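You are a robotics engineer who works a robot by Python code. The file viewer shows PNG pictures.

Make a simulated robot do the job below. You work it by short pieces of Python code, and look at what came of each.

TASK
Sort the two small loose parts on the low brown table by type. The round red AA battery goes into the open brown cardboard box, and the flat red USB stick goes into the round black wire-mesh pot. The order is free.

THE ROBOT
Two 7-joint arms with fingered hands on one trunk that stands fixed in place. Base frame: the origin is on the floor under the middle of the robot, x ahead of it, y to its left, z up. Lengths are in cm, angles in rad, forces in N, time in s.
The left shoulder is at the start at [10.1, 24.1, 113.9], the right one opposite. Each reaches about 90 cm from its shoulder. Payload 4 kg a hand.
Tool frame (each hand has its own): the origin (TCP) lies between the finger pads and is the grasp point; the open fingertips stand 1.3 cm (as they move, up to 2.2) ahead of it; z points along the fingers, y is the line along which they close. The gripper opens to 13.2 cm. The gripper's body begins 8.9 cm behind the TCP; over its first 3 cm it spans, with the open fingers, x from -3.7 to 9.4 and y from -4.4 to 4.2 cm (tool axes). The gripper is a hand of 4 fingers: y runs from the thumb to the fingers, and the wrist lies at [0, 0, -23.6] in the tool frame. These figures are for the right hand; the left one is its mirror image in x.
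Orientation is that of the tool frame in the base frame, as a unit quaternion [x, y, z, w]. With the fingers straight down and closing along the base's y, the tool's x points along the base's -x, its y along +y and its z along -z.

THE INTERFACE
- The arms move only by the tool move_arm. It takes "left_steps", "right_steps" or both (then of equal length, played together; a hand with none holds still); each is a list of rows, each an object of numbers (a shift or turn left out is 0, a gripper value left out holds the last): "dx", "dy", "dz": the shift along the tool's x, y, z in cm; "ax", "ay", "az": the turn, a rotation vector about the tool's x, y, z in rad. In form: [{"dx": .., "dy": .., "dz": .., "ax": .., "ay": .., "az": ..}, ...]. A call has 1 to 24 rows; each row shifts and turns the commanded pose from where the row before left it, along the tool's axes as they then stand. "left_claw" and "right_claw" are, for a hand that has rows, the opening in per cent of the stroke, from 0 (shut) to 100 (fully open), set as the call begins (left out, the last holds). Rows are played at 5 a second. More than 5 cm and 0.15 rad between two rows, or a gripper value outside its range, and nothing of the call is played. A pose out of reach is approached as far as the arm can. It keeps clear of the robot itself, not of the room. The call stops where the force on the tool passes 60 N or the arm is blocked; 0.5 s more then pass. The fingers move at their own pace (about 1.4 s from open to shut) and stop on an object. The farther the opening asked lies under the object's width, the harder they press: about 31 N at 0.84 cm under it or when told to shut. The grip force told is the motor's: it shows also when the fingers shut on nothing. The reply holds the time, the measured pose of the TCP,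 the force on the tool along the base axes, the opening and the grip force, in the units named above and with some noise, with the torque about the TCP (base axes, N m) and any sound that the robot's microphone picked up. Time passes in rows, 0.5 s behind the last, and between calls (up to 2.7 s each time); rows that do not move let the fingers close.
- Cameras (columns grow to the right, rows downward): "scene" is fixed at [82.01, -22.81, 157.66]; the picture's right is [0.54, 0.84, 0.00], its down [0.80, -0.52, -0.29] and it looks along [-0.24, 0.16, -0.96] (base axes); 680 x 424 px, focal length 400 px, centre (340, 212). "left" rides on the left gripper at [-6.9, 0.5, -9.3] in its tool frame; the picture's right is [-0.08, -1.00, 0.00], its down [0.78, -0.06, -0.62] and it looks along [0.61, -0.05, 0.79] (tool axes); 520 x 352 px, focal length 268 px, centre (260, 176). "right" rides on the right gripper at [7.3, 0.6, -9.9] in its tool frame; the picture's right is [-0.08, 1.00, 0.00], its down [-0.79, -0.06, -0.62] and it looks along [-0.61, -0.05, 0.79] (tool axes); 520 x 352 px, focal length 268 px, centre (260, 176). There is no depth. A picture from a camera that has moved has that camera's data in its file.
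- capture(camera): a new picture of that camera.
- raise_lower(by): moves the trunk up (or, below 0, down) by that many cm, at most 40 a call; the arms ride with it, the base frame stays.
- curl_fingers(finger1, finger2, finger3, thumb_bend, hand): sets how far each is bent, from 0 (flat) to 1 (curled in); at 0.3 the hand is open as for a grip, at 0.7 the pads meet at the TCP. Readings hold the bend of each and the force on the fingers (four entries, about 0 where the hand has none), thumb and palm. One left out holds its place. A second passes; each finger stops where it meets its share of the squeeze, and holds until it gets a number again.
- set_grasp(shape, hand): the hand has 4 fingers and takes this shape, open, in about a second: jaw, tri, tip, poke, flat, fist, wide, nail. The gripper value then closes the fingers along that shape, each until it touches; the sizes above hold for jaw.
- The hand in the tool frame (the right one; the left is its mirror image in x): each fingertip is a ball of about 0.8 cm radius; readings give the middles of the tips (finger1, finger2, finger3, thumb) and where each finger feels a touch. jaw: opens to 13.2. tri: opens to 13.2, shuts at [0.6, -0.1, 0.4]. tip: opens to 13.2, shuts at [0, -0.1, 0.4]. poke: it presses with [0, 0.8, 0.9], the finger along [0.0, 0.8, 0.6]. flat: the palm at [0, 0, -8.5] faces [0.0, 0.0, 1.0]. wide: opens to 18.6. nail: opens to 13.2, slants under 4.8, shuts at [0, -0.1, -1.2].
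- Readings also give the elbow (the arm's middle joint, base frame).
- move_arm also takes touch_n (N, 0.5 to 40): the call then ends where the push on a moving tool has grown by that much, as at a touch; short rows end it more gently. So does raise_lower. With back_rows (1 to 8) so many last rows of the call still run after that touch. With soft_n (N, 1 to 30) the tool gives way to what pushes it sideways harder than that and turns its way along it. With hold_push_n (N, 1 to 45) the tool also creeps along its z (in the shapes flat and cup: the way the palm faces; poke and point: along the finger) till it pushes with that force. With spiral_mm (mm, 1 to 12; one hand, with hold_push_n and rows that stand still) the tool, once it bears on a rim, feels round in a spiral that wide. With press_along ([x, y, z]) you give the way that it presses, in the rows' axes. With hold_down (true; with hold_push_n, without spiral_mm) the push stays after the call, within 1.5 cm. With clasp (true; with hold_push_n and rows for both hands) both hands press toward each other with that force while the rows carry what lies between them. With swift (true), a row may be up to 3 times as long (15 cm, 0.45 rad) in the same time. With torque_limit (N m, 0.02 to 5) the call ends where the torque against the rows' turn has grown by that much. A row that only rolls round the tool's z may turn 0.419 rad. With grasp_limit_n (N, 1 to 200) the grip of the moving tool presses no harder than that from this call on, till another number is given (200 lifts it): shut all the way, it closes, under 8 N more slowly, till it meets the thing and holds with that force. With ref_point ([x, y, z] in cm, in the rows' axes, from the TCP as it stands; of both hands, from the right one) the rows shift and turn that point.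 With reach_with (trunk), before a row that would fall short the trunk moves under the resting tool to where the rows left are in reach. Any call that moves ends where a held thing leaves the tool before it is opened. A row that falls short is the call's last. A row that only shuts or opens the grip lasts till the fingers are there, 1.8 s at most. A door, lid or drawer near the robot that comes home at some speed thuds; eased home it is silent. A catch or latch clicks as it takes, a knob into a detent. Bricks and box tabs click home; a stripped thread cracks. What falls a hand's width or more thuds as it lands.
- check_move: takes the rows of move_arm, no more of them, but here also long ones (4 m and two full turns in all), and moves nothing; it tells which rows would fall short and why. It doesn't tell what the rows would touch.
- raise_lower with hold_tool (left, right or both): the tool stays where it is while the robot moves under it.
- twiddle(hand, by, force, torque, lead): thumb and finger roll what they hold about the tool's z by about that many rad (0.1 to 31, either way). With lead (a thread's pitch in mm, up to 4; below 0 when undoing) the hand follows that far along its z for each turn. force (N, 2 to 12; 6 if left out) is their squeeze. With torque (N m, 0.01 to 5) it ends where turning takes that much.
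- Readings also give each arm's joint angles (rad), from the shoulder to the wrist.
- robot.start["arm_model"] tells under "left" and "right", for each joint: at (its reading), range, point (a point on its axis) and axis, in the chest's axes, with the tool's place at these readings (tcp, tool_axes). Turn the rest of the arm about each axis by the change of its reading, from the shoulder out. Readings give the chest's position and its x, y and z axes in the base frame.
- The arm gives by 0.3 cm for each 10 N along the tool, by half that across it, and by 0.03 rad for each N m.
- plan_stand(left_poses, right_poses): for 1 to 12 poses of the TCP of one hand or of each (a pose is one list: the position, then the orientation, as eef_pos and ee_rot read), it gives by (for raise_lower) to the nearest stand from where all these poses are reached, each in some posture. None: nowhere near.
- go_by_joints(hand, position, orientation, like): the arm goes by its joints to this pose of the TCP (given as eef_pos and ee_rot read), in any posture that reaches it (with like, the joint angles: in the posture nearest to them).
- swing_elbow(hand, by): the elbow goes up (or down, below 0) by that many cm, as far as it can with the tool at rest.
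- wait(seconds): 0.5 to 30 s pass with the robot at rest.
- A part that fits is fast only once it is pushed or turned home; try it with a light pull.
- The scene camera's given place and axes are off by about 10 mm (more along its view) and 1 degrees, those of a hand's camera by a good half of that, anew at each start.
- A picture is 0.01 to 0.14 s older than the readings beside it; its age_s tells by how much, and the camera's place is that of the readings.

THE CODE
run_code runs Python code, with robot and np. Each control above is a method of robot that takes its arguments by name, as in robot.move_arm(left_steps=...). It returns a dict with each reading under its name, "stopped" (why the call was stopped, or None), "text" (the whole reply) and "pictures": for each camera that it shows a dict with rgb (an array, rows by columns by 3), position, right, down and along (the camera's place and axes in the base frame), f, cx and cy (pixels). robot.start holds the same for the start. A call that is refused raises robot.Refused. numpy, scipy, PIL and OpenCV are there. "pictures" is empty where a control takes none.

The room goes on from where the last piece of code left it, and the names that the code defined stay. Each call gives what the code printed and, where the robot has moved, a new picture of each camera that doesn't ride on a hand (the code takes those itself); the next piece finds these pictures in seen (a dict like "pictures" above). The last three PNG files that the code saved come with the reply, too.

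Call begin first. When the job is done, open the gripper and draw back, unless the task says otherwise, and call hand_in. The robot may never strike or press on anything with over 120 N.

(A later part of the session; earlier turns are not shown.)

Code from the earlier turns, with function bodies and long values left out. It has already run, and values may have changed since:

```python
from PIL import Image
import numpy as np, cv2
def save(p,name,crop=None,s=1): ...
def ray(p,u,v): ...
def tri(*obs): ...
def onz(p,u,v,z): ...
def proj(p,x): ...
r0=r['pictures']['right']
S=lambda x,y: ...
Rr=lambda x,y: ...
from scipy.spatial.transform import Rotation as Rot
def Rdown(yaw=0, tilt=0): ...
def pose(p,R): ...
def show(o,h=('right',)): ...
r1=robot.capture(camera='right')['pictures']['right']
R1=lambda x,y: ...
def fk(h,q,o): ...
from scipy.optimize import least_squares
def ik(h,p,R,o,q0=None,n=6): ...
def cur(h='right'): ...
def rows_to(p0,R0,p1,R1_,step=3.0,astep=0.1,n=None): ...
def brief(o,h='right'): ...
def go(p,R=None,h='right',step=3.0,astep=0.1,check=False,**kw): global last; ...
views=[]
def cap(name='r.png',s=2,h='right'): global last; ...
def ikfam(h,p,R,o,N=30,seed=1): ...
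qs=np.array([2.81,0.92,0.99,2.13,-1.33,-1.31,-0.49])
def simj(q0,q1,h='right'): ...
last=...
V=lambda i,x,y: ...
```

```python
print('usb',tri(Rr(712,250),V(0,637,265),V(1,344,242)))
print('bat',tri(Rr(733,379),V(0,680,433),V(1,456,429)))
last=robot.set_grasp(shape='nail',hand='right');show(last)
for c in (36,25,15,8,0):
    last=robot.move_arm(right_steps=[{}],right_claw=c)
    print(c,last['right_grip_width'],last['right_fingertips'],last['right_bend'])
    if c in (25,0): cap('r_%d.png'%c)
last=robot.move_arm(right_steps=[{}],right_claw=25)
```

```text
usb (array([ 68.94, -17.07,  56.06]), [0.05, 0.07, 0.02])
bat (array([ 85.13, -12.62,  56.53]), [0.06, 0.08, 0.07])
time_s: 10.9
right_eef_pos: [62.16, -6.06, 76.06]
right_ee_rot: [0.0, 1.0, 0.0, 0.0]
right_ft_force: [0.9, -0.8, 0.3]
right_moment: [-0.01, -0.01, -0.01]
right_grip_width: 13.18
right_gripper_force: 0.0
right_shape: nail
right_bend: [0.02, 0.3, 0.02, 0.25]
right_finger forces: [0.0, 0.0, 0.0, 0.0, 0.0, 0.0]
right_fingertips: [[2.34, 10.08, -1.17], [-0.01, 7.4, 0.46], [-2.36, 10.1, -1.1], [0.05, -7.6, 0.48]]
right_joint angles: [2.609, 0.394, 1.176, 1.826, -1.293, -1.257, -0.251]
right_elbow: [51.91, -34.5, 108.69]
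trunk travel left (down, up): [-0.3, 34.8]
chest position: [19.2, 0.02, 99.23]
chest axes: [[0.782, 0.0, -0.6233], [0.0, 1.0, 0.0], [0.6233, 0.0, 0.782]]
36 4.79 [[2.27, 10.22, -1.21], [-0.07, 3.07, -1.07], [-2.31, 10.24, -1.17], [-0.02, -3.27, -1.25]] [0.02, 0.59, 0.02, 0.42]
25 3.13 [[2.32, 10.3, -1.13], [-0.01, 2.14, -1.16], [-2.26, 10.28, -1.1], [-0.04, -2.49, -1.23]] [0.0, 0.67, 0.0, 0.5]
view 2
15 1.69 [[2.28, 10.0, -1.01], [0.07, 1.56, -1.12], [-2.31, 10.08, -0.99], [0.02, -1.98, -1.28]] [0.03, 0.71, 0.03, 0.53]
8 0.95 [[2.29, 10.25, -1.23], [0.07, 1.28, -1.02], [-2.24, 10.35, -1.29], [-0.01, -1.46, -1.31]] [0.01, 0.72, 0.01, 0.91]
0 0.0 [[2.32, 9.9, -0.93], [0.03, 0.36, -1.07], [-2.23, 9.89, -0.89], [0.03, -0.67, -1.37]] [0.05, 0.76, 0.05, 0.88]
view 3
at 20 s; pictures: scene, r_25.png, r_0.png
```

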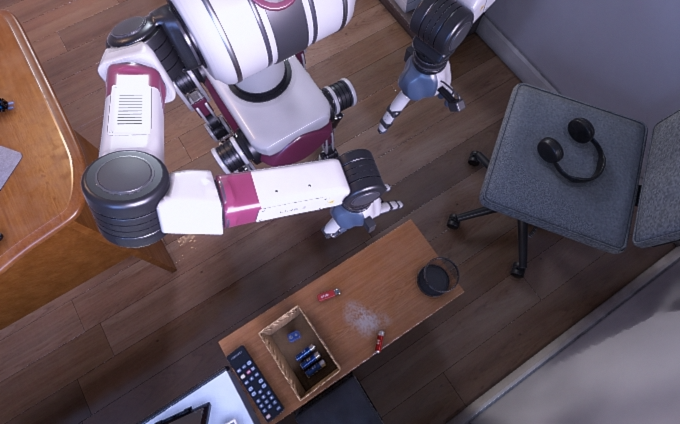

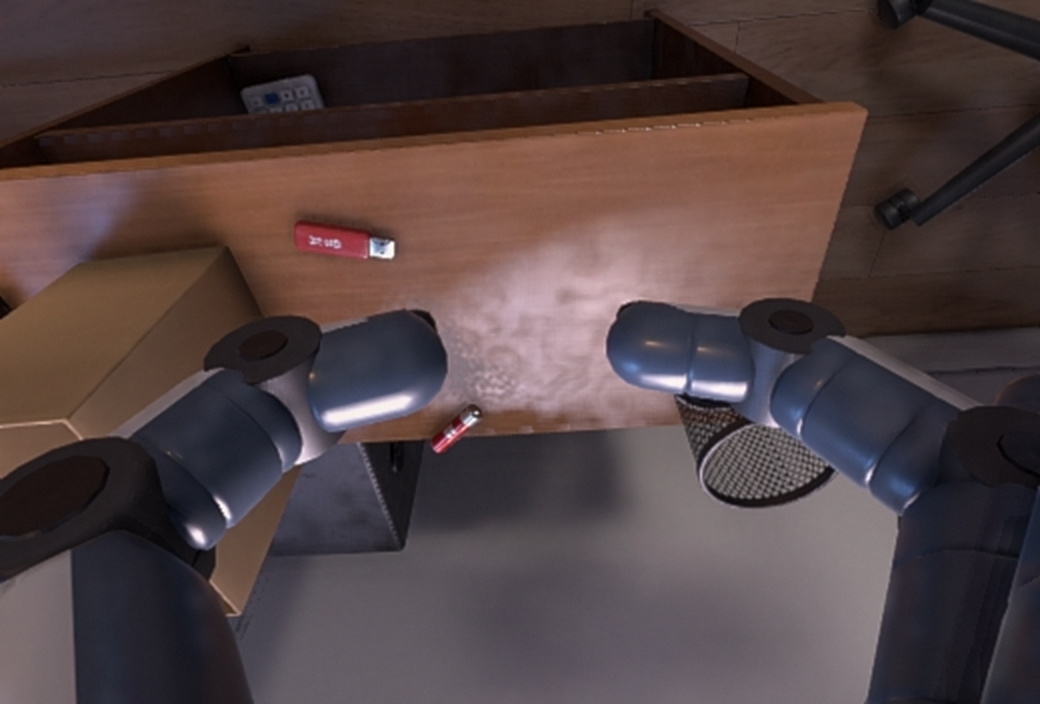

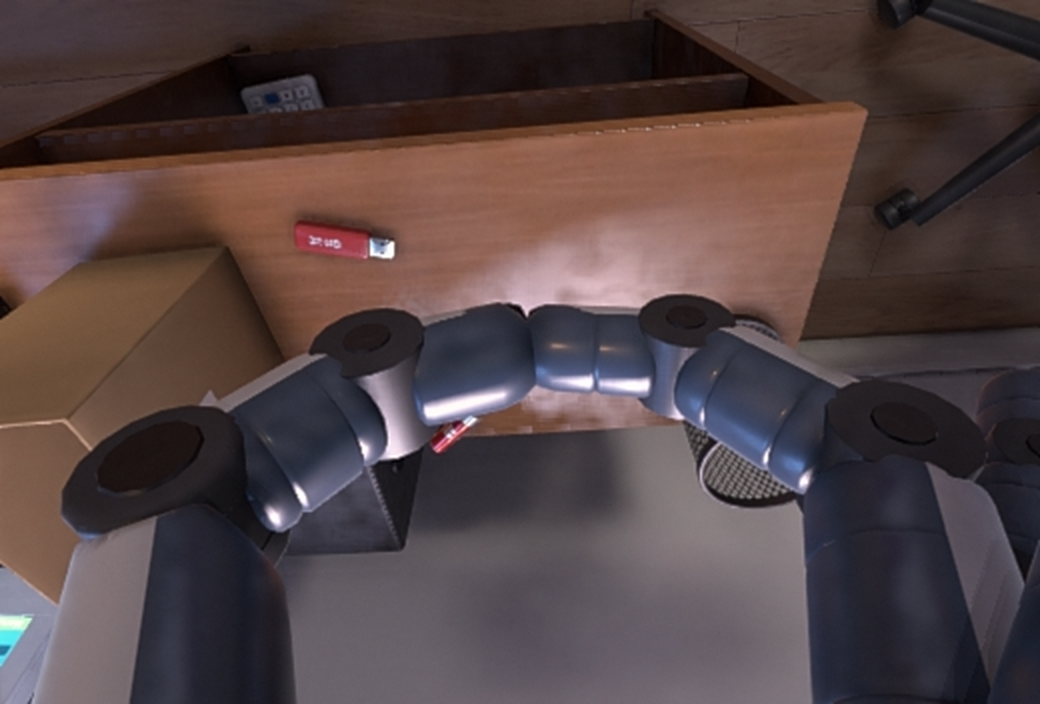

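```python
d2r=np.radians
go([72,-5,74],Rdown(d2r(-45)),check=True)
go([72,-5,74],Rdown(d2r(-45)));cap('r1.png')
go([69,-8,68],Rdown(d2r(-100)),check=True)
```

```text
every row is in reach
right fingertips at the last pose, as now bent (base frame): [[77.6, 4.0, 75.1], [73.7, -3.2, 75.0], [80.9, 0.8, 75.1], [70.1, -6.7, 75.1]]
t 21.5 pos [72.05, -4.95, 73.8] rot [0.384, 0.923, 0.0, -0.007] F [0.2, 0.1, 0.3] w 3.18 gf 0.1 q [2.52, 0.241, 1.127, 1.379, -1.21, -1.271, 0.237] elbow [53.8, -29.77, 105.79] stopped None
  > right joints allow a turn about the tool's z of: [3.316, -3.142]
view 4
every row is in reach
right fingertips at the last pose, as now bent (base frame): [[79.5, -7.5, 69.4], [71.3, -8.4, 69.2], [78.7, -12.0, 69.4], [66.4, -7.5, 69.2]]
at 21 s; pictures: scene, r1.png
```

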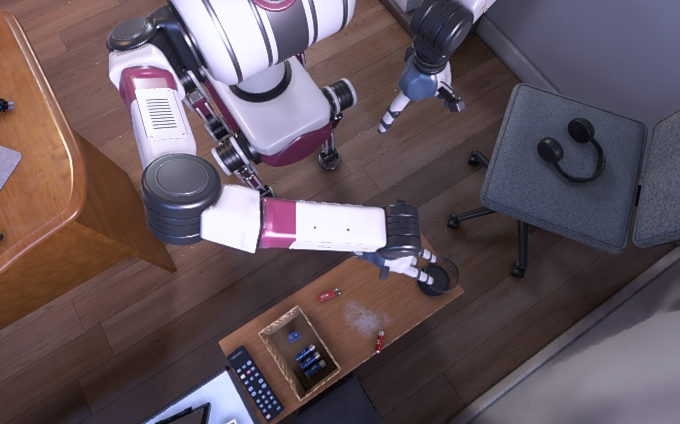

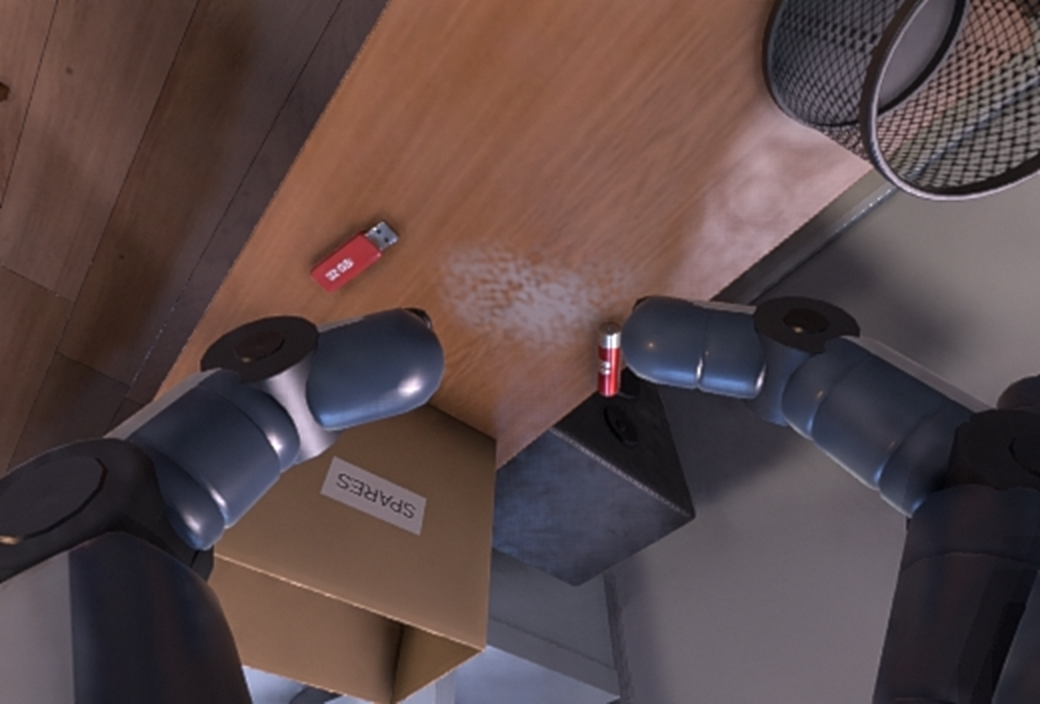

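```python
go([70,-8,73],Rdown(d2r(-100)))
go([69,-9,66],Rdown(d2r(-100)));cap('r1.png')
def crops(items,name,half=20,s=8):
    ims=[]
    for p,u,v in items:
        u=int(round(u));v=int(round(v))
        im=Image.fromarray(np.asarray(p['rgb']).astype(np.uint8)).crop((u-half,v-half,u+half,v+half)).resize((2*half*s,2*half*s),Image.BICUBIC)
        ims.append(im);print('origin',u-half,v-half,'scale',s)
    W=Image.new('RGB',(2*half*s*min(3,len(ims)),2*half*s*((len(ims)+2)//3)))
    for i,im in enumerate(ims):W.paste(im,((i%3)*2*half*s,(i//3)*2*half*s))
    W.save(name)
```

```text
t 24.0 pos [69.95, -8.11, 73.21] rot [0.765, 0.644, 0.003, 0.004] F [0.4, 0.6, -1.3] w 3.18 gf 0.0 q [2.616, 0.3, 0.988, 1.539, -1.173, -1.145, 1.22] elbow [52.62, -31.98, 108.75] stopped None
  > right joints allow a turn about the tool's z of: [2.269, -4.189]
t 25.1 pos [68.94, -8.77, 65.88] rot [0.764, 0.645, 0.0, 0.0] F [-0.2, 0.3, 0.0] w 3.16 gf 0.1 q [2.527, 0.295, 0.911, 1.566, -1.251, -1.018, 1.258] elbow [53.68, -31.86, 105.63] stopped None
  > right joints allow a turn about the tool's z of: [2.443, -4.189]
view 5
at 25 s; pictures: scene, r1.png
```

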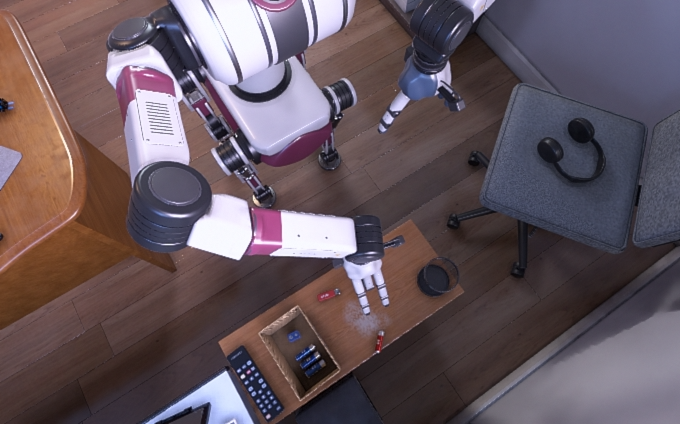

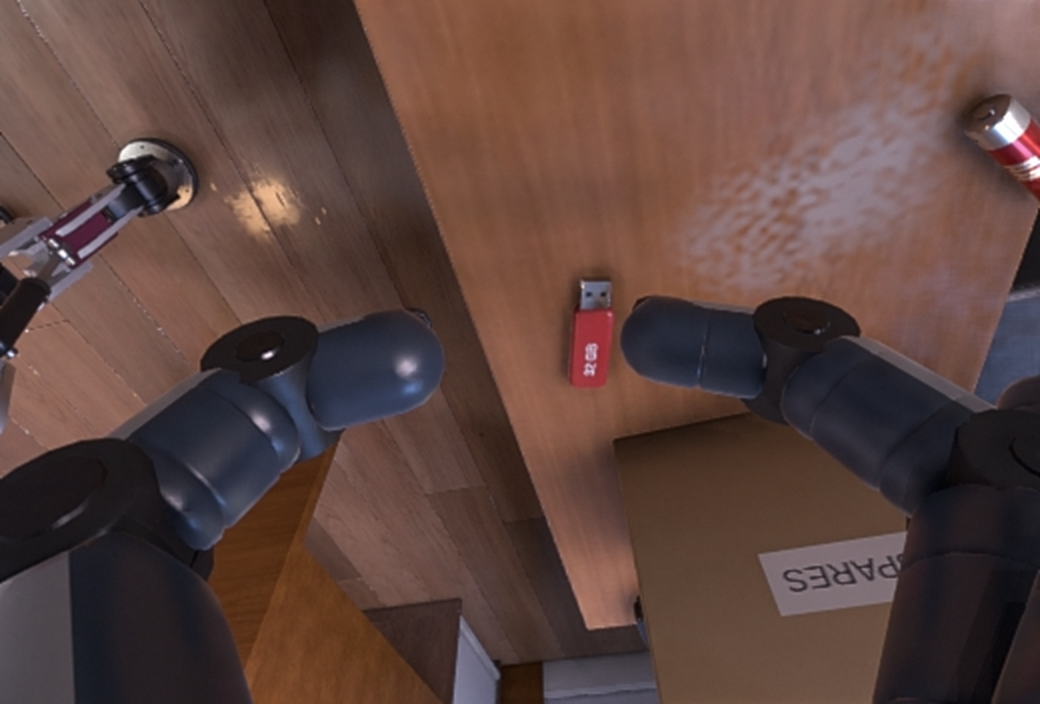

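```python
r0=dict(r0);r1=dict(r1)
VV={'a':r0,'b':r1,0:views[0],1:views[1],2:views[2],4:views[4],5:views[5]}
F={'usbtext':{'a':(706,252),0:(623,268),1:(325,242),4:(339,269),5:(591,360)},
'tabNR':{'a':(409,215),'b':(307,600),0:(192,223),5:(587,629)},
'boxbNL':{'a':(633,255),'b':(750,669),0:(526,269),1:(225,247),5:(614,440)},
'boxbNR':{'a':(531,265),'b':(548,682),0:(385,285)},
'boxbFL':{1:(317,427),4:(497,440)},
'boxtFL':{'a':(659,485),0:(556,602),2:(237,614),4:(485,648)},
'boxtNL':{'a':(666,348),0:(531,429),2:(70,419)},
'boxtFR':{'a':(553,491),0:(405,611),4:(393,701)},
'boxtNR':{'a':(535,361),0:(322,448)},
'lab1':{4:(332,456),5:(758,554)},'lab2':{4:(321,492),5:(778,616)},
'lab3':{1:(255,461),4:(426,498)},'lab4':{1:(239,493),4:(420,534)},
'plug':{0:(672,271),1:(382,249),4:(381,235),5:(595,294)},
'spk':{0:(566,545),1:(402,549),4:(694,517)},
}
def corr(p,c):
    M=np.array([p['right'],p['down'],p['along']]).T
    M2=M@Rot.from_rotvec(c[3:6]).as_matrix()
    q=dict(p);q['position']=np.array(p['position'])+M@c[:3];q['right'],q['down'],q['along']=M2.T
    q['cx']=p['cx'];q['cy']=p['cy'];q['f']=p['f']*(1+c[6])
    return q
def projf(p,x):
    v=np.array(x)-p['position'];z=v@p['along']
    return np.array([p['cx']+p['f']*(v@p['right'])/z,p['cy']+p['f']*(v@p['down'])/z])
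def BA():
    names=list(F)
    X0=np.array([tri(*[(VV[k],u/2,v/2) for k,(u,v) in F[n].items()])[0] for n in names])
    def f(z):
        c=z[:7];X=z[7:].reshape(-1,3);cs={k:corr(p,c) for k,p in VV.items()};r=[]
        for n,x in zip(names,X):
            for k,(u,v) in F[n].items(): r+=list((projf(cs[k],x)-[u/2,v/2])/0.7)
        return np.r_[r,c[:3]/0.5,c[3:6]/0.012,c[6]/0.003]
    s=least_squares(f,np.r_[np.zeros(7),X0.ravel()],loss='soft_l1')
    print('c',s.x[:7].round(4),'rms',np.sqrt(np.mean(s.fun[:-7]**2))*0.7)
    print('sd',np.sqrt(np.diag(np.linalg.inv(s.jac.T@s.jac)))[:10].round(3))
    i=0
    for n,x in zip(names,s.x[7:].reshape(-1,3)):
        m=2*len(F[n]);print(n,x.round(2),(s.fun[i:i+m]*0.7).round(1));i+=m
    return s.x[:7]
cc=BA()
```

```text
c [-2.2850e-01  1.3289e+00  1.5040e-01 -1.0000e-04  2.5000e-03 -3.4000e-03
  9.0000e-04] rms 0.621108608952249
sd [0.099 0.213 0.301 0.003 0.003 0.002 0.003 0.069 0.103 0.423]
usbtext [ 69.65 -18.2   57.63] [-0.5  0.   1.8 -0.8 -0.9  0.4  0.5  0.3 -0.3 -0.2]
tabNR [ 64.88 -45.5   56.8 ] [-0.2  3.  -0.5  0.1  1.5 -0.8 -0.3 -0. ]
boxbNL [ 69.93 -24.69  56.75] [ 0.3 -0.1 -0.3 -0.2  0.8  0.4 -0.4  0.2 -0.1 -0.1]
boxbNR [ 70.26 -34.47  56.87] [ 0.6  0.1 -0.6  0.2  0.3 -0.4]
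boxbFL [ 85.48 -23.7   56.94] [-0.  0.  0. -0.]
boxtFL [ 85.67 -24.01  71.51] [-0.4 -0.9  0.2 -0.9  0.1  0.3  0.1  0.8]
boxtNL [ 70.11 -24.68  71.21] [-0.   0.2  0.  -0.3 -0.   0.1]
boxtFR [ 86.24 -33.87  71.37] [-0.8 -0.1  0.7 -1.7  0.1  2.1]
boxtNR [ 70.24 -34.52  71.66] [ 0.  0. -0. -0.]
lab1 [ 74.78 -24.51  64.26] [ 0.7  0.5 -0.6  0. ]
lab2 [ 74.62 -24.01  67.  ] [-0.3 -0.3  0.3 -0. ]
lab3 [ 80.53 -23.74  64.58] [-0.   0.1  0.  -0.1]
lab4 [ 80.56 -23.76  66.96] [-0.1  0.2  0.  -0.2]
plug [ 70.4  -15.04  57.29] [ 0.6 -0.1 -0.9 -0.4  0.8  0.3 -0.1 -0. ]
spk [108.62 -22.64  53.3 ] [ 0.2 -0.4 -0.9  0.2  0.3 -0.1]
at 25 s; pictures: none, as the robot has not moved
```

```python
from PIL import ImageDraw
def overlay(p,pts,name,s=2,cams=None,rad=0.8):
    im=Image.fromarray(np.asarray(p['rgb']).astype(np.uint8)).resize((520*s,352*s),Image.BICUBIC);D=ImageDraw.Draw(im)
    for q,col in cams:
        for x in pts:
            u,v=projf(q,x)*s;r=rad*q['f']/((np.array(x)-q['position'])@q['along'])*s
            D.ellipse([u-r,v-r,u+r,v+r],outline=col)
    im.save(name)
p=views[1];T=lambda p,L:[p['tp']+p['tR'].apply(x) for x in L]
overlay(p,T(p,[[2.29,7.33,0.49],[-0.01,7.4,0.46],[-2.37,7.41,0.48],[-0.06,-7.54,0.39]]),'o1.png',cams=[(p,'yellow'),(corr(p,cc),'lime')])
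p=views[2]
overlay(p,T(p,[[-0.01,2.14,-1.16],[-0.04,-2.49,-1.23]]),'o2.png',cams=[(p,'yellow'),(corr(p,cc),'lime')])
for i in (0,1,2,4,5):
    p=views[i];print(p['tR'].inv().apply(p['position']-p['tp']).round(2),p['tR'].inv().apply(p['along']).round(4),p['tR'].inv().apply(p['right']).round(4),p['age_s'])
```

```text
[ 7.16  0.52 -9.88] [-0.6153 -0.0468  0.787 ] [-0.0781  0.997  -0.0019] 0.039
[ 7.21  0.75 -9.7 ] [-0.6155 -0.0466  0.7868] [-7.600e-02  9.971e-01 -3.000e-04] 0.035
[ 7.21  0.75 -9.69] [-0.6156 -0.0468  0.7867] [-7.630e-02  9.971e-01 -3.000e-04] 0.045
[ 7.43  0.55 -9.84] [-0.6152 -0.047   0.787 ] [-0.0778  0.9969 -0.0012] 0.034
[ 7.32  0.59 -9.87] [-0.6147 -0.0488  0.7872] [-0.0811  0.9968 -0.0014] 0.029
at 25 s; pictures: o1.png, o2.png
```

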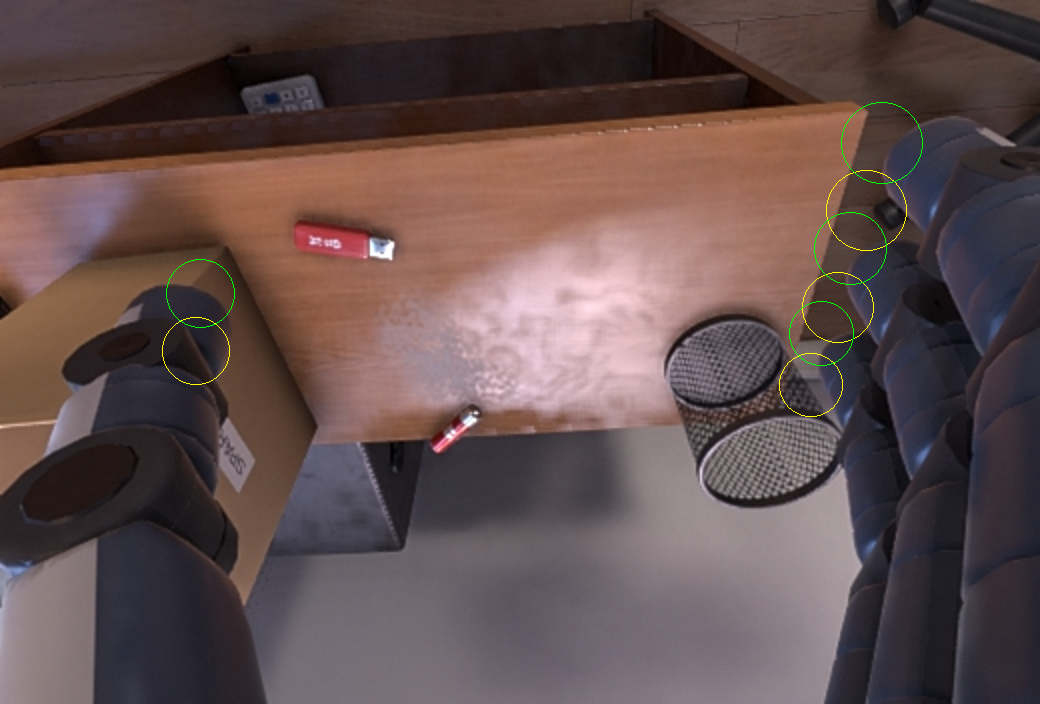

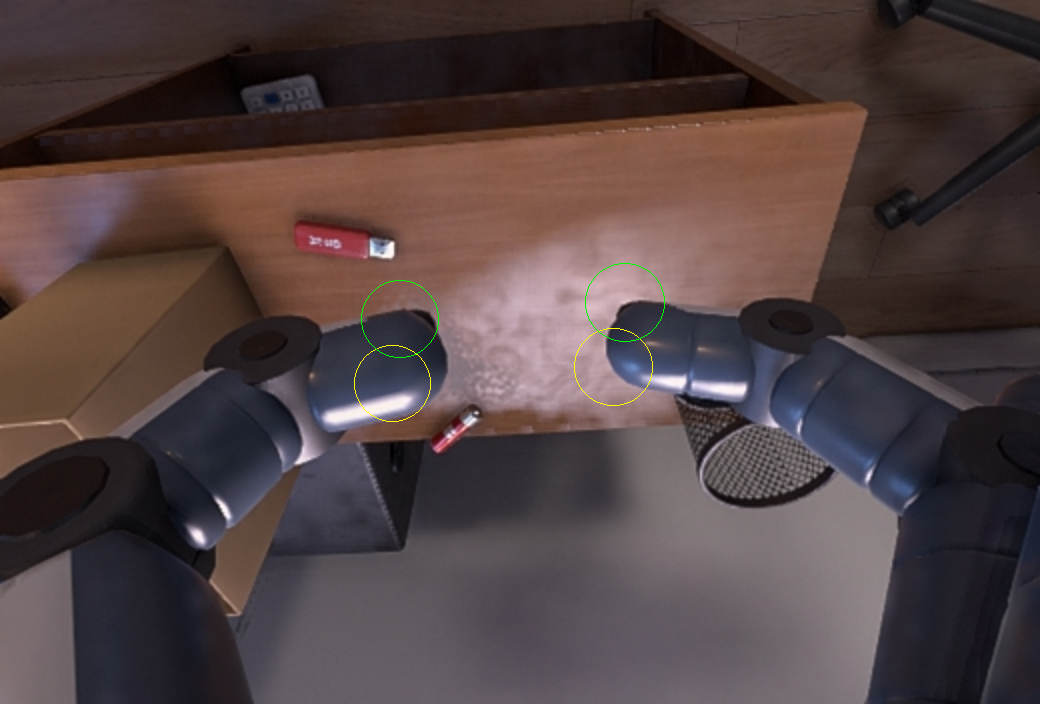

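```python
print(last['right_fingertips'],last['right_grip_width'])
tips5=last['right_fingertips']
nom=dict(position=np.array([7.29,0.6,-9.85]),along=np.array([-0.6153,-0.047,0.787]),right=np.array([-0.078,0.997,-0.0012]),f=268.4,cx=260.,cy=176.)
nom['down']=np.cross(nom['along'],nom['right'])
TO=[([2.29,7.36,0.49],(934,168)),([-0.01,7.42,0.46],(890,280)),([-2.37,7.41,0.48],(854,370)),([-0.05,-7.53,0.41],(183,329)),(tips5[1],(664,341)),(tips5[3],(394,360))]
def BA(tsig=2.0,k1sig=1e-4):
    names=list(F)
    X0=np.array([tri(*[(VV[k],u/2,v/2) for k,(u,v) in F[n].items()])[0] for n in names])
    def f(z):
        c=z[:7];X=z[7:].reshape(-1,3);cs={k:corr(p,c) for k,p in VV.items()};r=[]
        for n,x in zip(names,X):
            for k,(u,v) in F[n].items(): r+=list((projf(cs[k],x)-[u/2,v/2])/0.9)
        cn=corr(nom,c)
        for x,(u,v) in TO: r+=list((projf(cn,x)-[u/2,v/2])/tsig)
        return np.r_[r,c[:3]/[0.6,0.6,1.0],c[3:6]/0.012,c[6]/0.01]
    s=least_squares(f,np.r_[np.zeros(7),X0.ravel()],loss='soft_l1')
    print('c',s.x[:7].round(4))
    print('sd',np.sqrt(np.diag(np.linalg.inv(s.jac.T@s.jac)))[:10].round(3))
    i=0
    for n,x in zip(names,s.x[7:].reshape(-1,3)):
        m=2*len(F[n]);print(n,x.round(2),(s.fun[i:i+m]*0.9).round(1));i+=m
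    print('tips',(s.fun[i:-7]*tsig).round(1))
    return s.x[:7]
cc=BA()
p=views[5]
overlay(p,T(p,[tips5[1],tips5[3]]),'o2.png',cams=[(corr(p,cc),'lime')])
```

```text
[[2.29, 10.35, -1.17], [0.09, 2.38, -1.03], [-2.35, 10.26, -1.17], [0.02, -2.65, -1.18]] 3.16
c [-3.0630e-01  4.5220e-01  1.2696e+00  4.3000e-03  2.5000e-03 -6.0000e-04
  3.5000e-03]
sd [0.061 0.054 0.1   0.004 0.002 0.002 0.006 0.074 0.12  0.21 ]
usbtext [ 69.58 -18.25  55.98] [-0.6 -0.   1.8 -1.2 -0.6  0.4  0.7  0.7 -0.4 -0.1]
tabNR [ 64.69 -45.8   54.92] [-1.5  2.3 -0.   0.5  0.5 -2.1 -0.5 -0.3]
boxbNL [ 69.83 -24.76  55.04] [ 0.1 -0.3 -1.   1.3  0.8 -0.2 -0.  -0.1 -0.4 -0.3]
boxbNR [ 70.37 -34.61  54.81] [ 0.1  0.2 -0.5  0.3  0.7 -0.9]
boxbFL [ 85.43 -23.81  55.2 ] [ 0.  -0.1 -0.   0.1]
boxtFL [ 85.61 -24.13  69.87] [-0.4 -0.8  0.3 -1.1  0.1  0.3  0.2  0.8]
boxtNL [ 70.04 -24.76  69.65] [-0.   0.3  0.1 -0.6 -0.   0.3]
boxtFR [ 86.14 -33.98  69.7 ] [-0.8 -0.1  0.8 -2.   0.1  2.2]
boxtNR [ 70.12 -34.58  70.13] [ 0.1  0.2 -0.1 -0.1]
lab1 [ 74.65 -24.38  62.78] [ 1.   0.7 -0.8  0. ]
lab2 [ 74.48 -23.89  65.51] [-0.1 -0.1  0.1 -0. ]
lab3 [ 80.44 -23.82  62.93] [ 0.  -0.  -0.   0.1]
lab4 [ 80.46 -23.84  65.33] [-0.  0.  0. -0.]
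plug [ 70.34 -15.08  55.64] [ 0.7 -0.5 -0.5 -0.4  1.1  0.8 -0.1  0.1]
spk [108.66 -22.78  51.46] [ 0.2 -0.4 -0.8  0.3  0.3 -0.2]
tips [-0.6  0.4  1.3  0.4  1.1 -0.6  1.   0.6 -2.  -2.9 -0.6 -0.1]
at 25 s; pictures: o2.png
```

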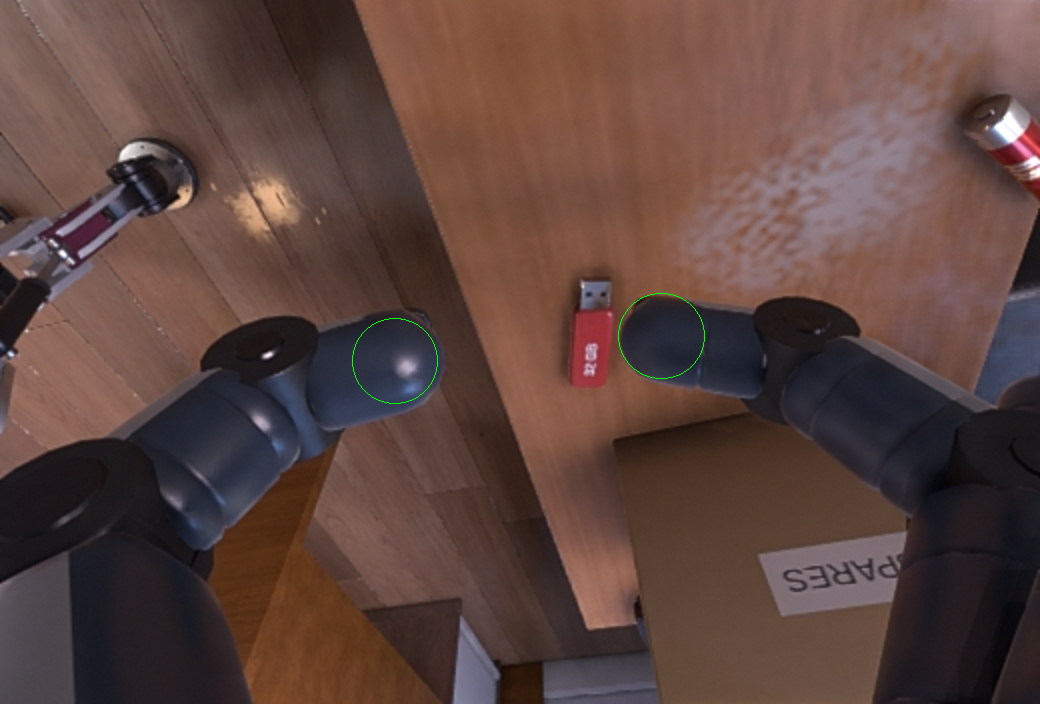

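```python
C=lambda i,x,y:(corr(views[i],cc),x/2,y/2)
for n,a in [('body',(574,311)),('body',(613,310)),('body',(571,386)),('body',(605,386)),('plug',(581,279)),('plug',(611,279))]: print(n,onz(*C(5,*a),55.8))
print('bat+',tri(C(0,701,415),C(1,476,411),C(4,610,329),C(5,986,113)))
print('bat-',tri(C(0,657,450),C(1,435,448),C(4,608,392)))
for i,a in [(1,(330,443)),(1,(520,434)),(1,(670,425)),(4,(540,434)),(4,(730,290)),(4,(865,175)),(5,(1035,210)),(5,(980,375)),(0,(600,443)),(0,(800,434))]: print('edge',i,onz(*C(i,*a),55.0))
def circ(obs,z0):
    def f(z):
        return [np.hypot(*(onz_f(p,u,v,z[2])[:2]-z[:2]))-z[3] for p,u,v in obs]
    s=least_squares(f,z0);return s.x.round(2),np.abs(s.fun).max().round(2)
def onz_f(p,u,v,z):
    o,d=ray(p,u,v);return o+d*(z-o[2])/d[2]
rim=[C(1,*a) for a in [(699,470),(712,440),(745,418),(780,411),(820,421),(841,447),(825,480),(790,500),(750,504),(715,494)]]+[C(4,*a) for a in [(868,110),(880,60),(910,8),(876,160),(905,186),(950,195),(1000,186),(1035,170)]]
print('pot rim',circ(rim,[81,5,64,4]))
base=[onz(*C(1,*a),55.3) for a in [(666,370),(690,333),(735,316),(778,335),(784,355),(760,392),(715,407),(680,397)]]
print(np.array(base))
```

```text
body [ 69.35 -15.59  55.8 ]
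body [ 70.97 -15.95  55.8 ]
body [ 68.42 -19.75  55.8 ]
body [ 69.99 -20.15  55.8 ]
plug [ 69.92 -14.12  55.8 ]
plug [ 71.11 -14.42  55.8 ]
bat+ (array([ 84.49, -11.29,  55.36]), [0.08, 0.18, 0.11, 0.1])
bat- (array([ 87.75, -14.8 ,  55.93]), [0.06, 0.04, 0.05])
edge 1 [ 87.53 -23.45  55.  ]
edge 1 [87.65 -7.98 55.  ]
edge 1 [87.53  3.91 55.  ]
edge 4 [ 87.55 -21.41  55.  ]
edge 4 [88.03 -4.87 55.  ]
edge 4 [87.64  3.9  55.  ]
edge 5 [ 87.71 -15.93  55.  ]
edge 5 [ 87.85 -24.71  55.  ]
edge 0 [ 87.61 -19.6   55.  ]
edge 0 [87.77 -2.42 55.  ]
pot rim (array([81.39,  7.03, 64.2 ,  4.06]), np.float64(0.26))
[[81.55  2.98 55.3 ]
 [78.36  4.31 55.3 ]
 [77.17  7.13 55.3 ]
 [78.98 10.33 55.3 ]
 [80.79 11.14 55.3 ]
 [84.22 10.15 55.3 ]
 [85.52  7.04 55.3 ]
 [84.28  4.27 55.3 ]]
at 25 s; pictures: none, as the robot has not moved
```

```python
def hb(o): print(o['right_shape'],o['right_grip_width'],o['right_gripper_force'],o['right_fingertips'],o['right_bend'],o['right_finger forces'])
last=robot.move_arm(right_steps=[{}]*3,right_claw=11);hb(last)
last=robot.curl_fingers(hand='right',finger1=0.5,finger3=0.5);hb(last)
last=robot.wait(seconds=0.5);hb(last)
cap('r1.png')
save(robot.capture(camera='scene')['pictures']['scene'],'s1.png',(300,200,440,340),6)
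last=robot.set_grasp(shape='tip',hand='right');hb(last)
last=robot.move_arm(right_steps=[{}]*8,right_claw=11);hb(last)
cap('r2.png')
```

```text
nail 1.38 0.1 [[2.32, 10.04, -1.0], [0.04, 1.5, -1.02], [-2.35, 10.01, -0.95], [0.02, -1.72, -1.33]] [0.02, 0.71, 0.02, 0.55] [0.0, 0.0, 0.0, 0.0, 0.0, 0.0]
fingers 8.12 0.1 [[2.35, 7.5, 0.44], [0.04, 1.5, -1.02], [-2.31, 7.57, 0.47], [0.02, -1.72, -1.33]] [0.29, 0.71, 0.29, 0.55] [0.0, 0.0, 0.0, 0.0, 0.0, 0.0]
fingers 7.09 0.0 [[2.31, 6.37, 0.78], [0.04, 1.5, -1.02], [-2.26, 6.39, 0.86], [-0.07, -1.7, -1.15]] [0.36, 0.71, 0.36, 0.55] [0.1, 0.0, 0.0, 0.1, 0.0, 0.0]
view 6
tip 12.13 0.0 [[2.35, 10.0, -0.98], [0.03, 7.23, 0.46], [-2.24, 10.01, -1.09], [0.01, -7.06, 0.53]] [0.04, 0.31, 0.04, 0.34] [0.0, 0.0, 0.0, 0.0, 0.0, 0.0]
tip 1.41 0.1 [[2.31, 10.27, -1.17], [0.01, 1.55, 0.6], [-2.32, 10.31, -1.21], [-0.08, -1.68, 0.27]] [0.01, 0.66, 0.01, 0.65] [0.1, 0.0, 0.1, 0.1, 0.0, 0.0]
view 7
at 33 s; pictures: scene, r1.png, s1.png, r2.png
```

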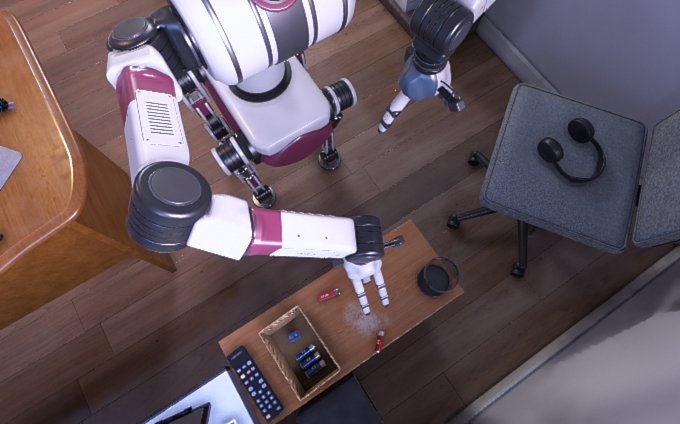

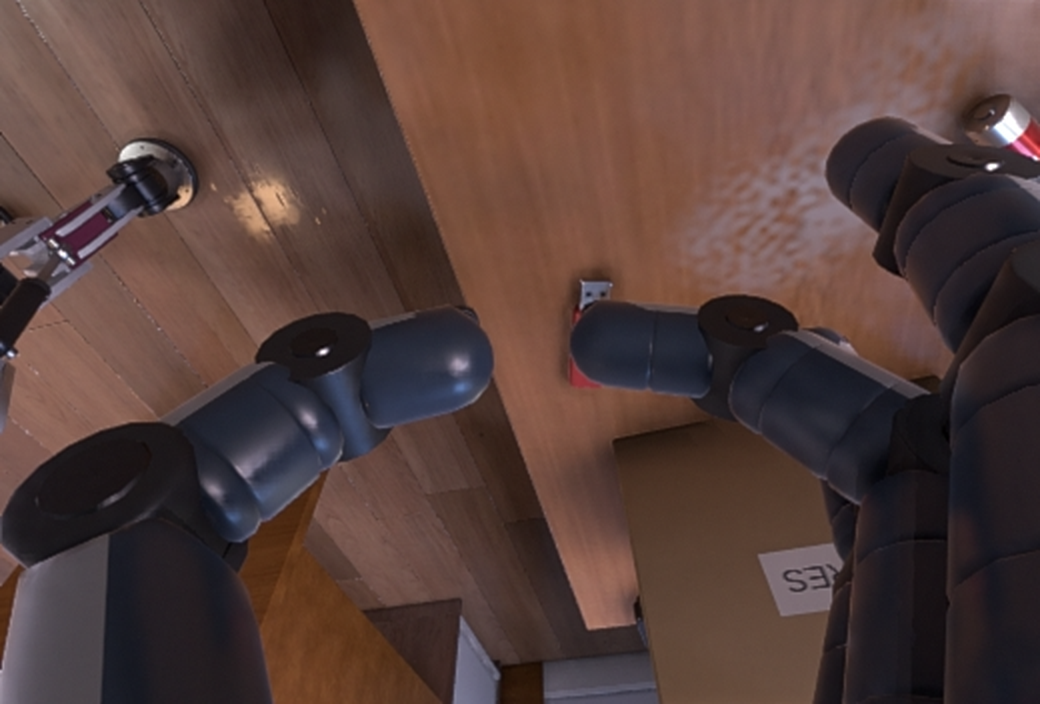

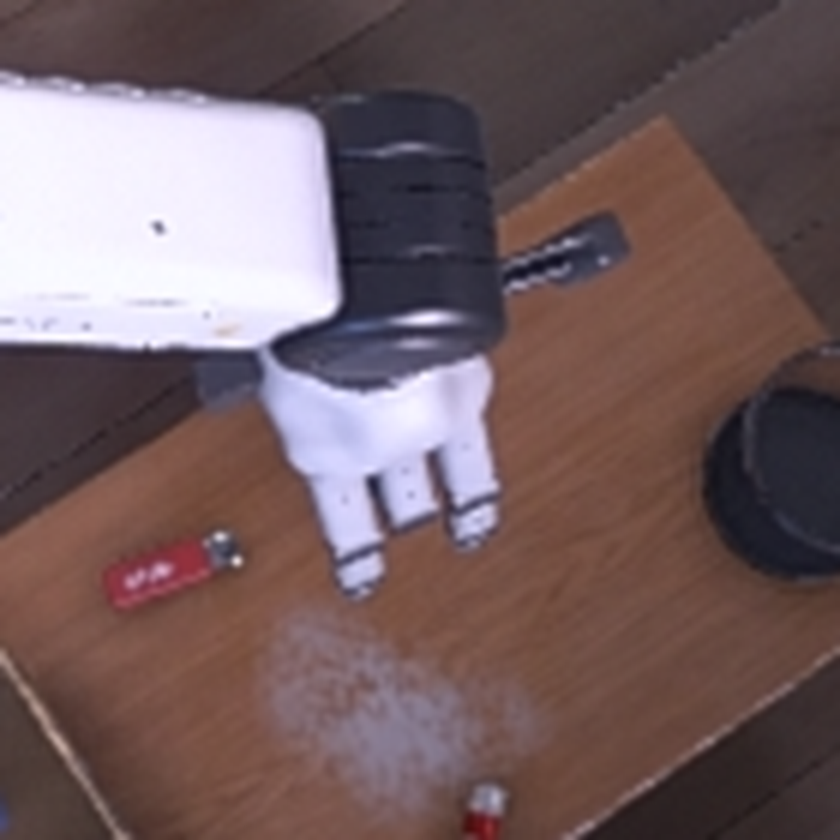

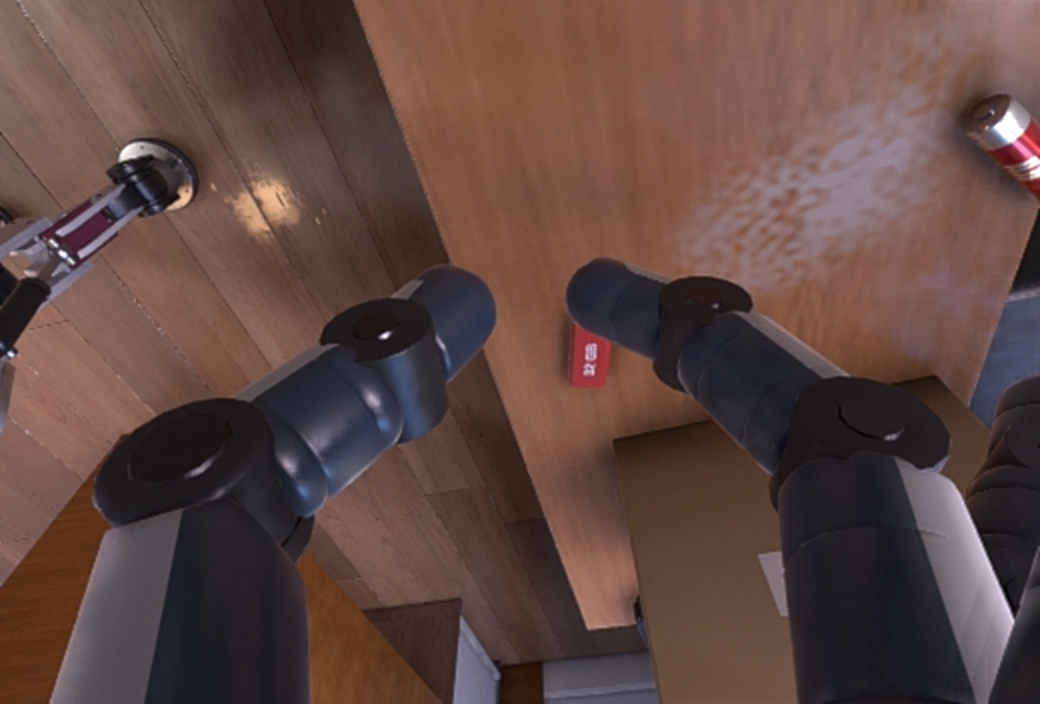

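```python
last=robot.set_grasp(shape='nail',hand='right')
last=robot.move_arm(right_steps=[{}]*8,right_claw=23);hb(last)
Rg=Rdown(d2r(-103))
gp=np.array([69.98,-16.55,55.0])+Rg.apply([0,0.1,0])
go([gp[0],gp[1],63],Rg)
go([gp[0],gp[1],59.0],Rg,step=1.5)
p=cap('r1.png');hb(last)
```

```text
nail 3.15 0.0 [[2.31, 10.27, -1.17], [-0.06, 2.33, -1.04], [-2.32, 10.31, -1.21], [0.03, -2.5, -1.27]] [0.01, 0.65, 0.01, 0.5] [0.0, 0.0, 0.0, 0.1, 0.0, 0.0]
t 39.0 pos [70.1, -16.55, 63.01] rot [0.785, 0.62, 0.0, -0.002] F [0.0, 0.9, -0.2] w 3.15 gf 0.1 q [2.475, 0.449, 0.86, 1.559, -1.304, -0.981, 1.185] elbow [52.17, -36.81, 103.75] stopped None
  > right joints allow a turn about the tool's z of: [2.793, -4.189]
t 40.2 pos [69.97, -16.74, 58.94] rot [0.782, 0.623, 0.001, 0.003] F [0.2, 0.0, 0.1] w 3.15 gf 0.1 q [2.409, 0.412, 0.822, 1.515, -1.335, -0.913, 1.19] elbow [53.04, -35.92, 101.67] stopped None
  > right joints allow a turn about the tool's z of: [2.793, -4.189]
view 8
nail 3.15 0.1 [[2.31, 10.27, -1.17], [-0.06, 2.33, -1.04], [-2.32, 10.31, -1.21], [0.03, -2.5, -1.27]] [0.01, 0.65, 0.01, 0.5] [0.1, 0.0, 0.0, 0.0, 0.0, 0.0]
at 40 s; pictures: scene, r1.png
```

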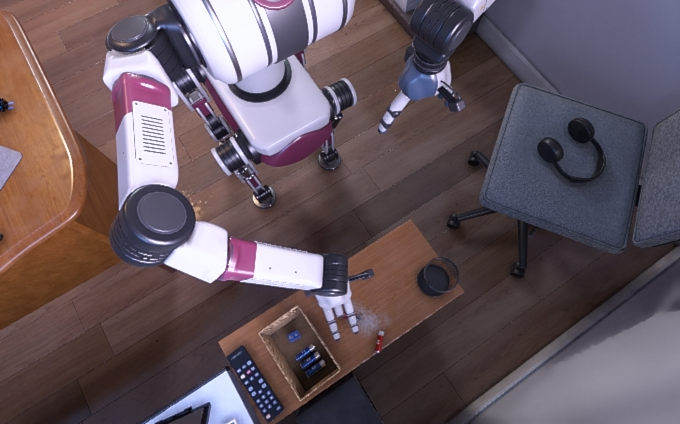

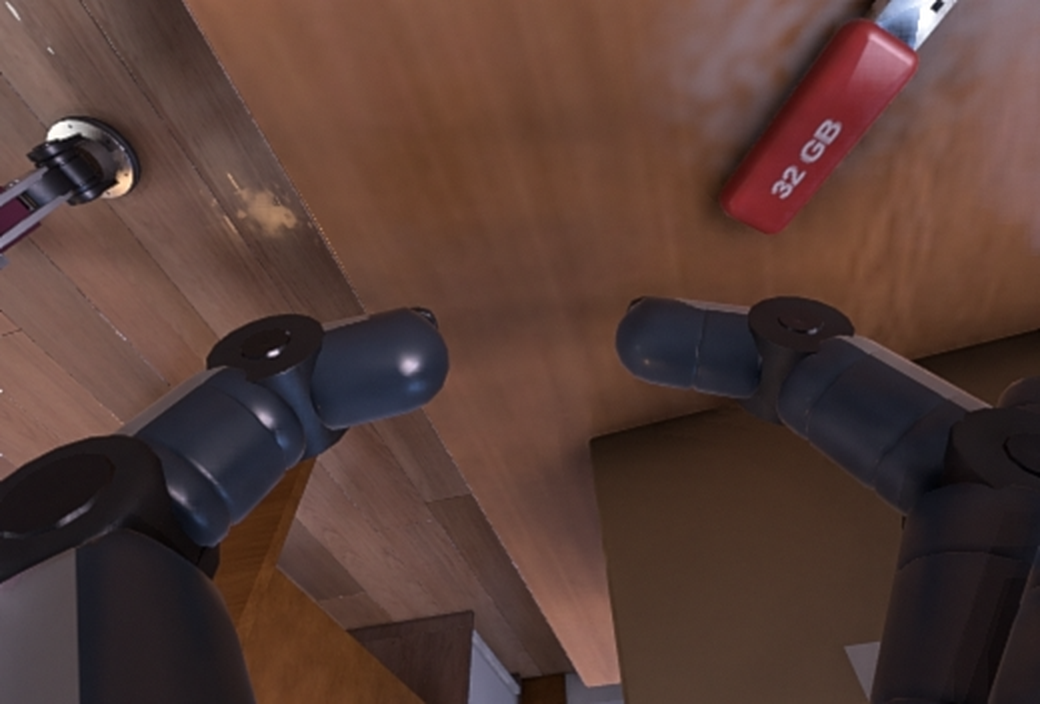

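```python
for a in [(850,20),(918,57),(720,200),(772,234),(806,160)]: print(onz(*C(8,*a),55.8))
print('box corner',onz(*C(8,590,439),55.0),'tab corner',onz(*C(8,585,686),55.0))
print(projf(corr(views[8],cc),[69.58,-18.25,55.9])*2)
save(robot.capture(camera='scene')['pictures']['scene'],'s1.png',(260,220,470,400),5)
cap('r1.png')
```

```text
[ 77.46 -13.81  55.8 ]
[ 78.82 -14.91  55.8 ]
[ 74.75 -16.79  55.8 ]
[ 75.91 -18.06  55.8 ]
[ 76.68 -16.41  55.8 ]
box corner [ 69.9  -24.77  55.  ] tab corner [ 64.92 -45.55  55.  ]
[528.57665459 306.68448982]
view 9
at 40 s; pictures: s1.png, r1.png
```

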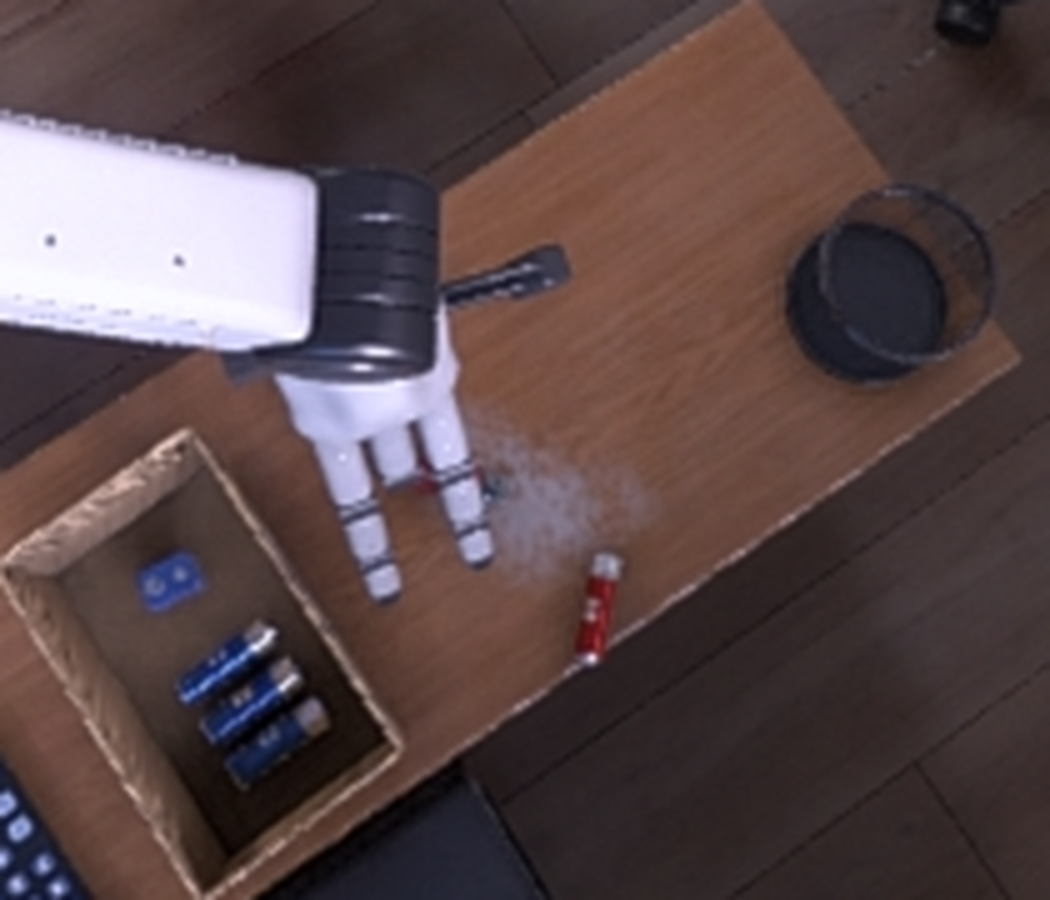

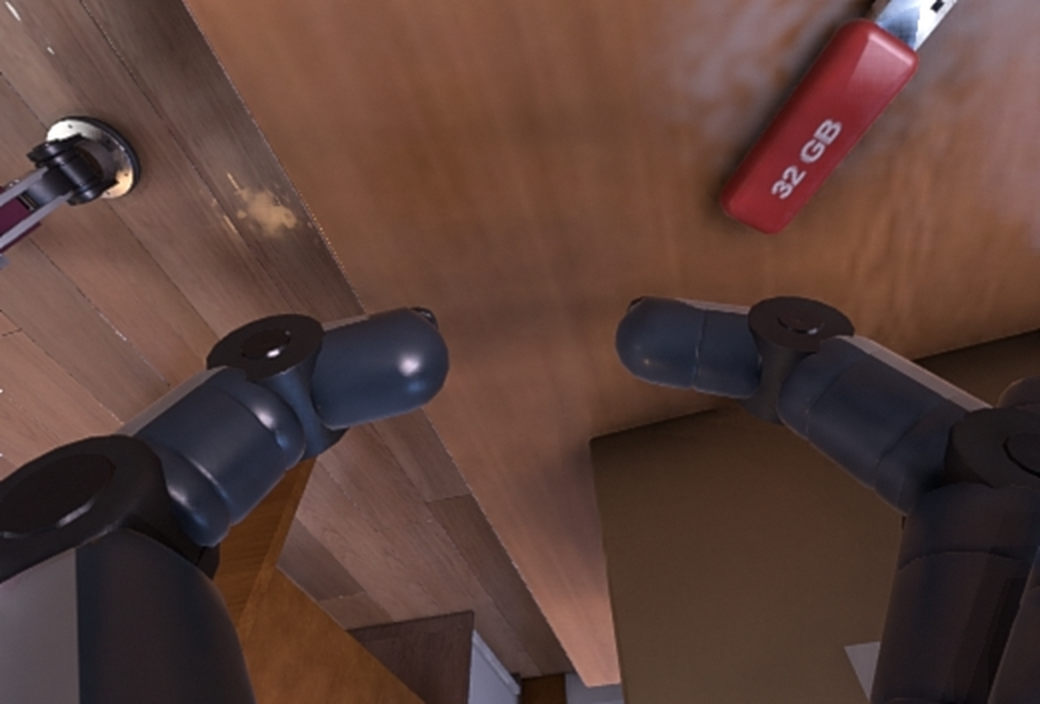

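```python
go([71,-11,73],Rg)
go([71,-9,73],Rdown(d2r(-30)))
go([72,-12,73],Rdown(d2r(45)))
cap('r1.png')
```

```text
t 42.0 pos [71.01, -10.92, 73.06] rot [0.782, 0.623, -0.001, -0.002] F [-0.1, -0.4, -0.2] w 3.15 gf 0.0 q [2.627, 0.353, 0.958, 1.524, -1.15, -1.147, 1.194] elbow [52.06, -33.66, 108.5] stopped None
  > right joints allow a turn about the tool's z of: [2.618, -4.189]
t 44.9 pos [71.12, -8.93, 73.12] rot [0.26, 0.966, -0.001, -0.001] F [-0.4, -0.3, -0.1] w 3.15 gf 0.1 q [2.527, 0.347, 1.096, 1.489, -1.251, -1.237, -0.023] elbow [52.81, -33.28, 106.12] stopped None
  > right joints allow a turn about the tool's z of: [3.84, -2.967]
t 48.9 pos [72.04, -11.98, 72.91] rot [-0.383, 0.924, -0.001, 0.001] F [0.1, -0.5, -1.0] w 3.15 gf 0.0 q [2.459, 0.438, 1.199, 1.494, -1.351, -1.314, -1.367] elbow [52.7, -35.94, 104.11] stopped None
  > right joints allow a turn about the tool's z of: [5.236, -1.571]
view 10
at 49 s; pictures: scene, r1.png
```

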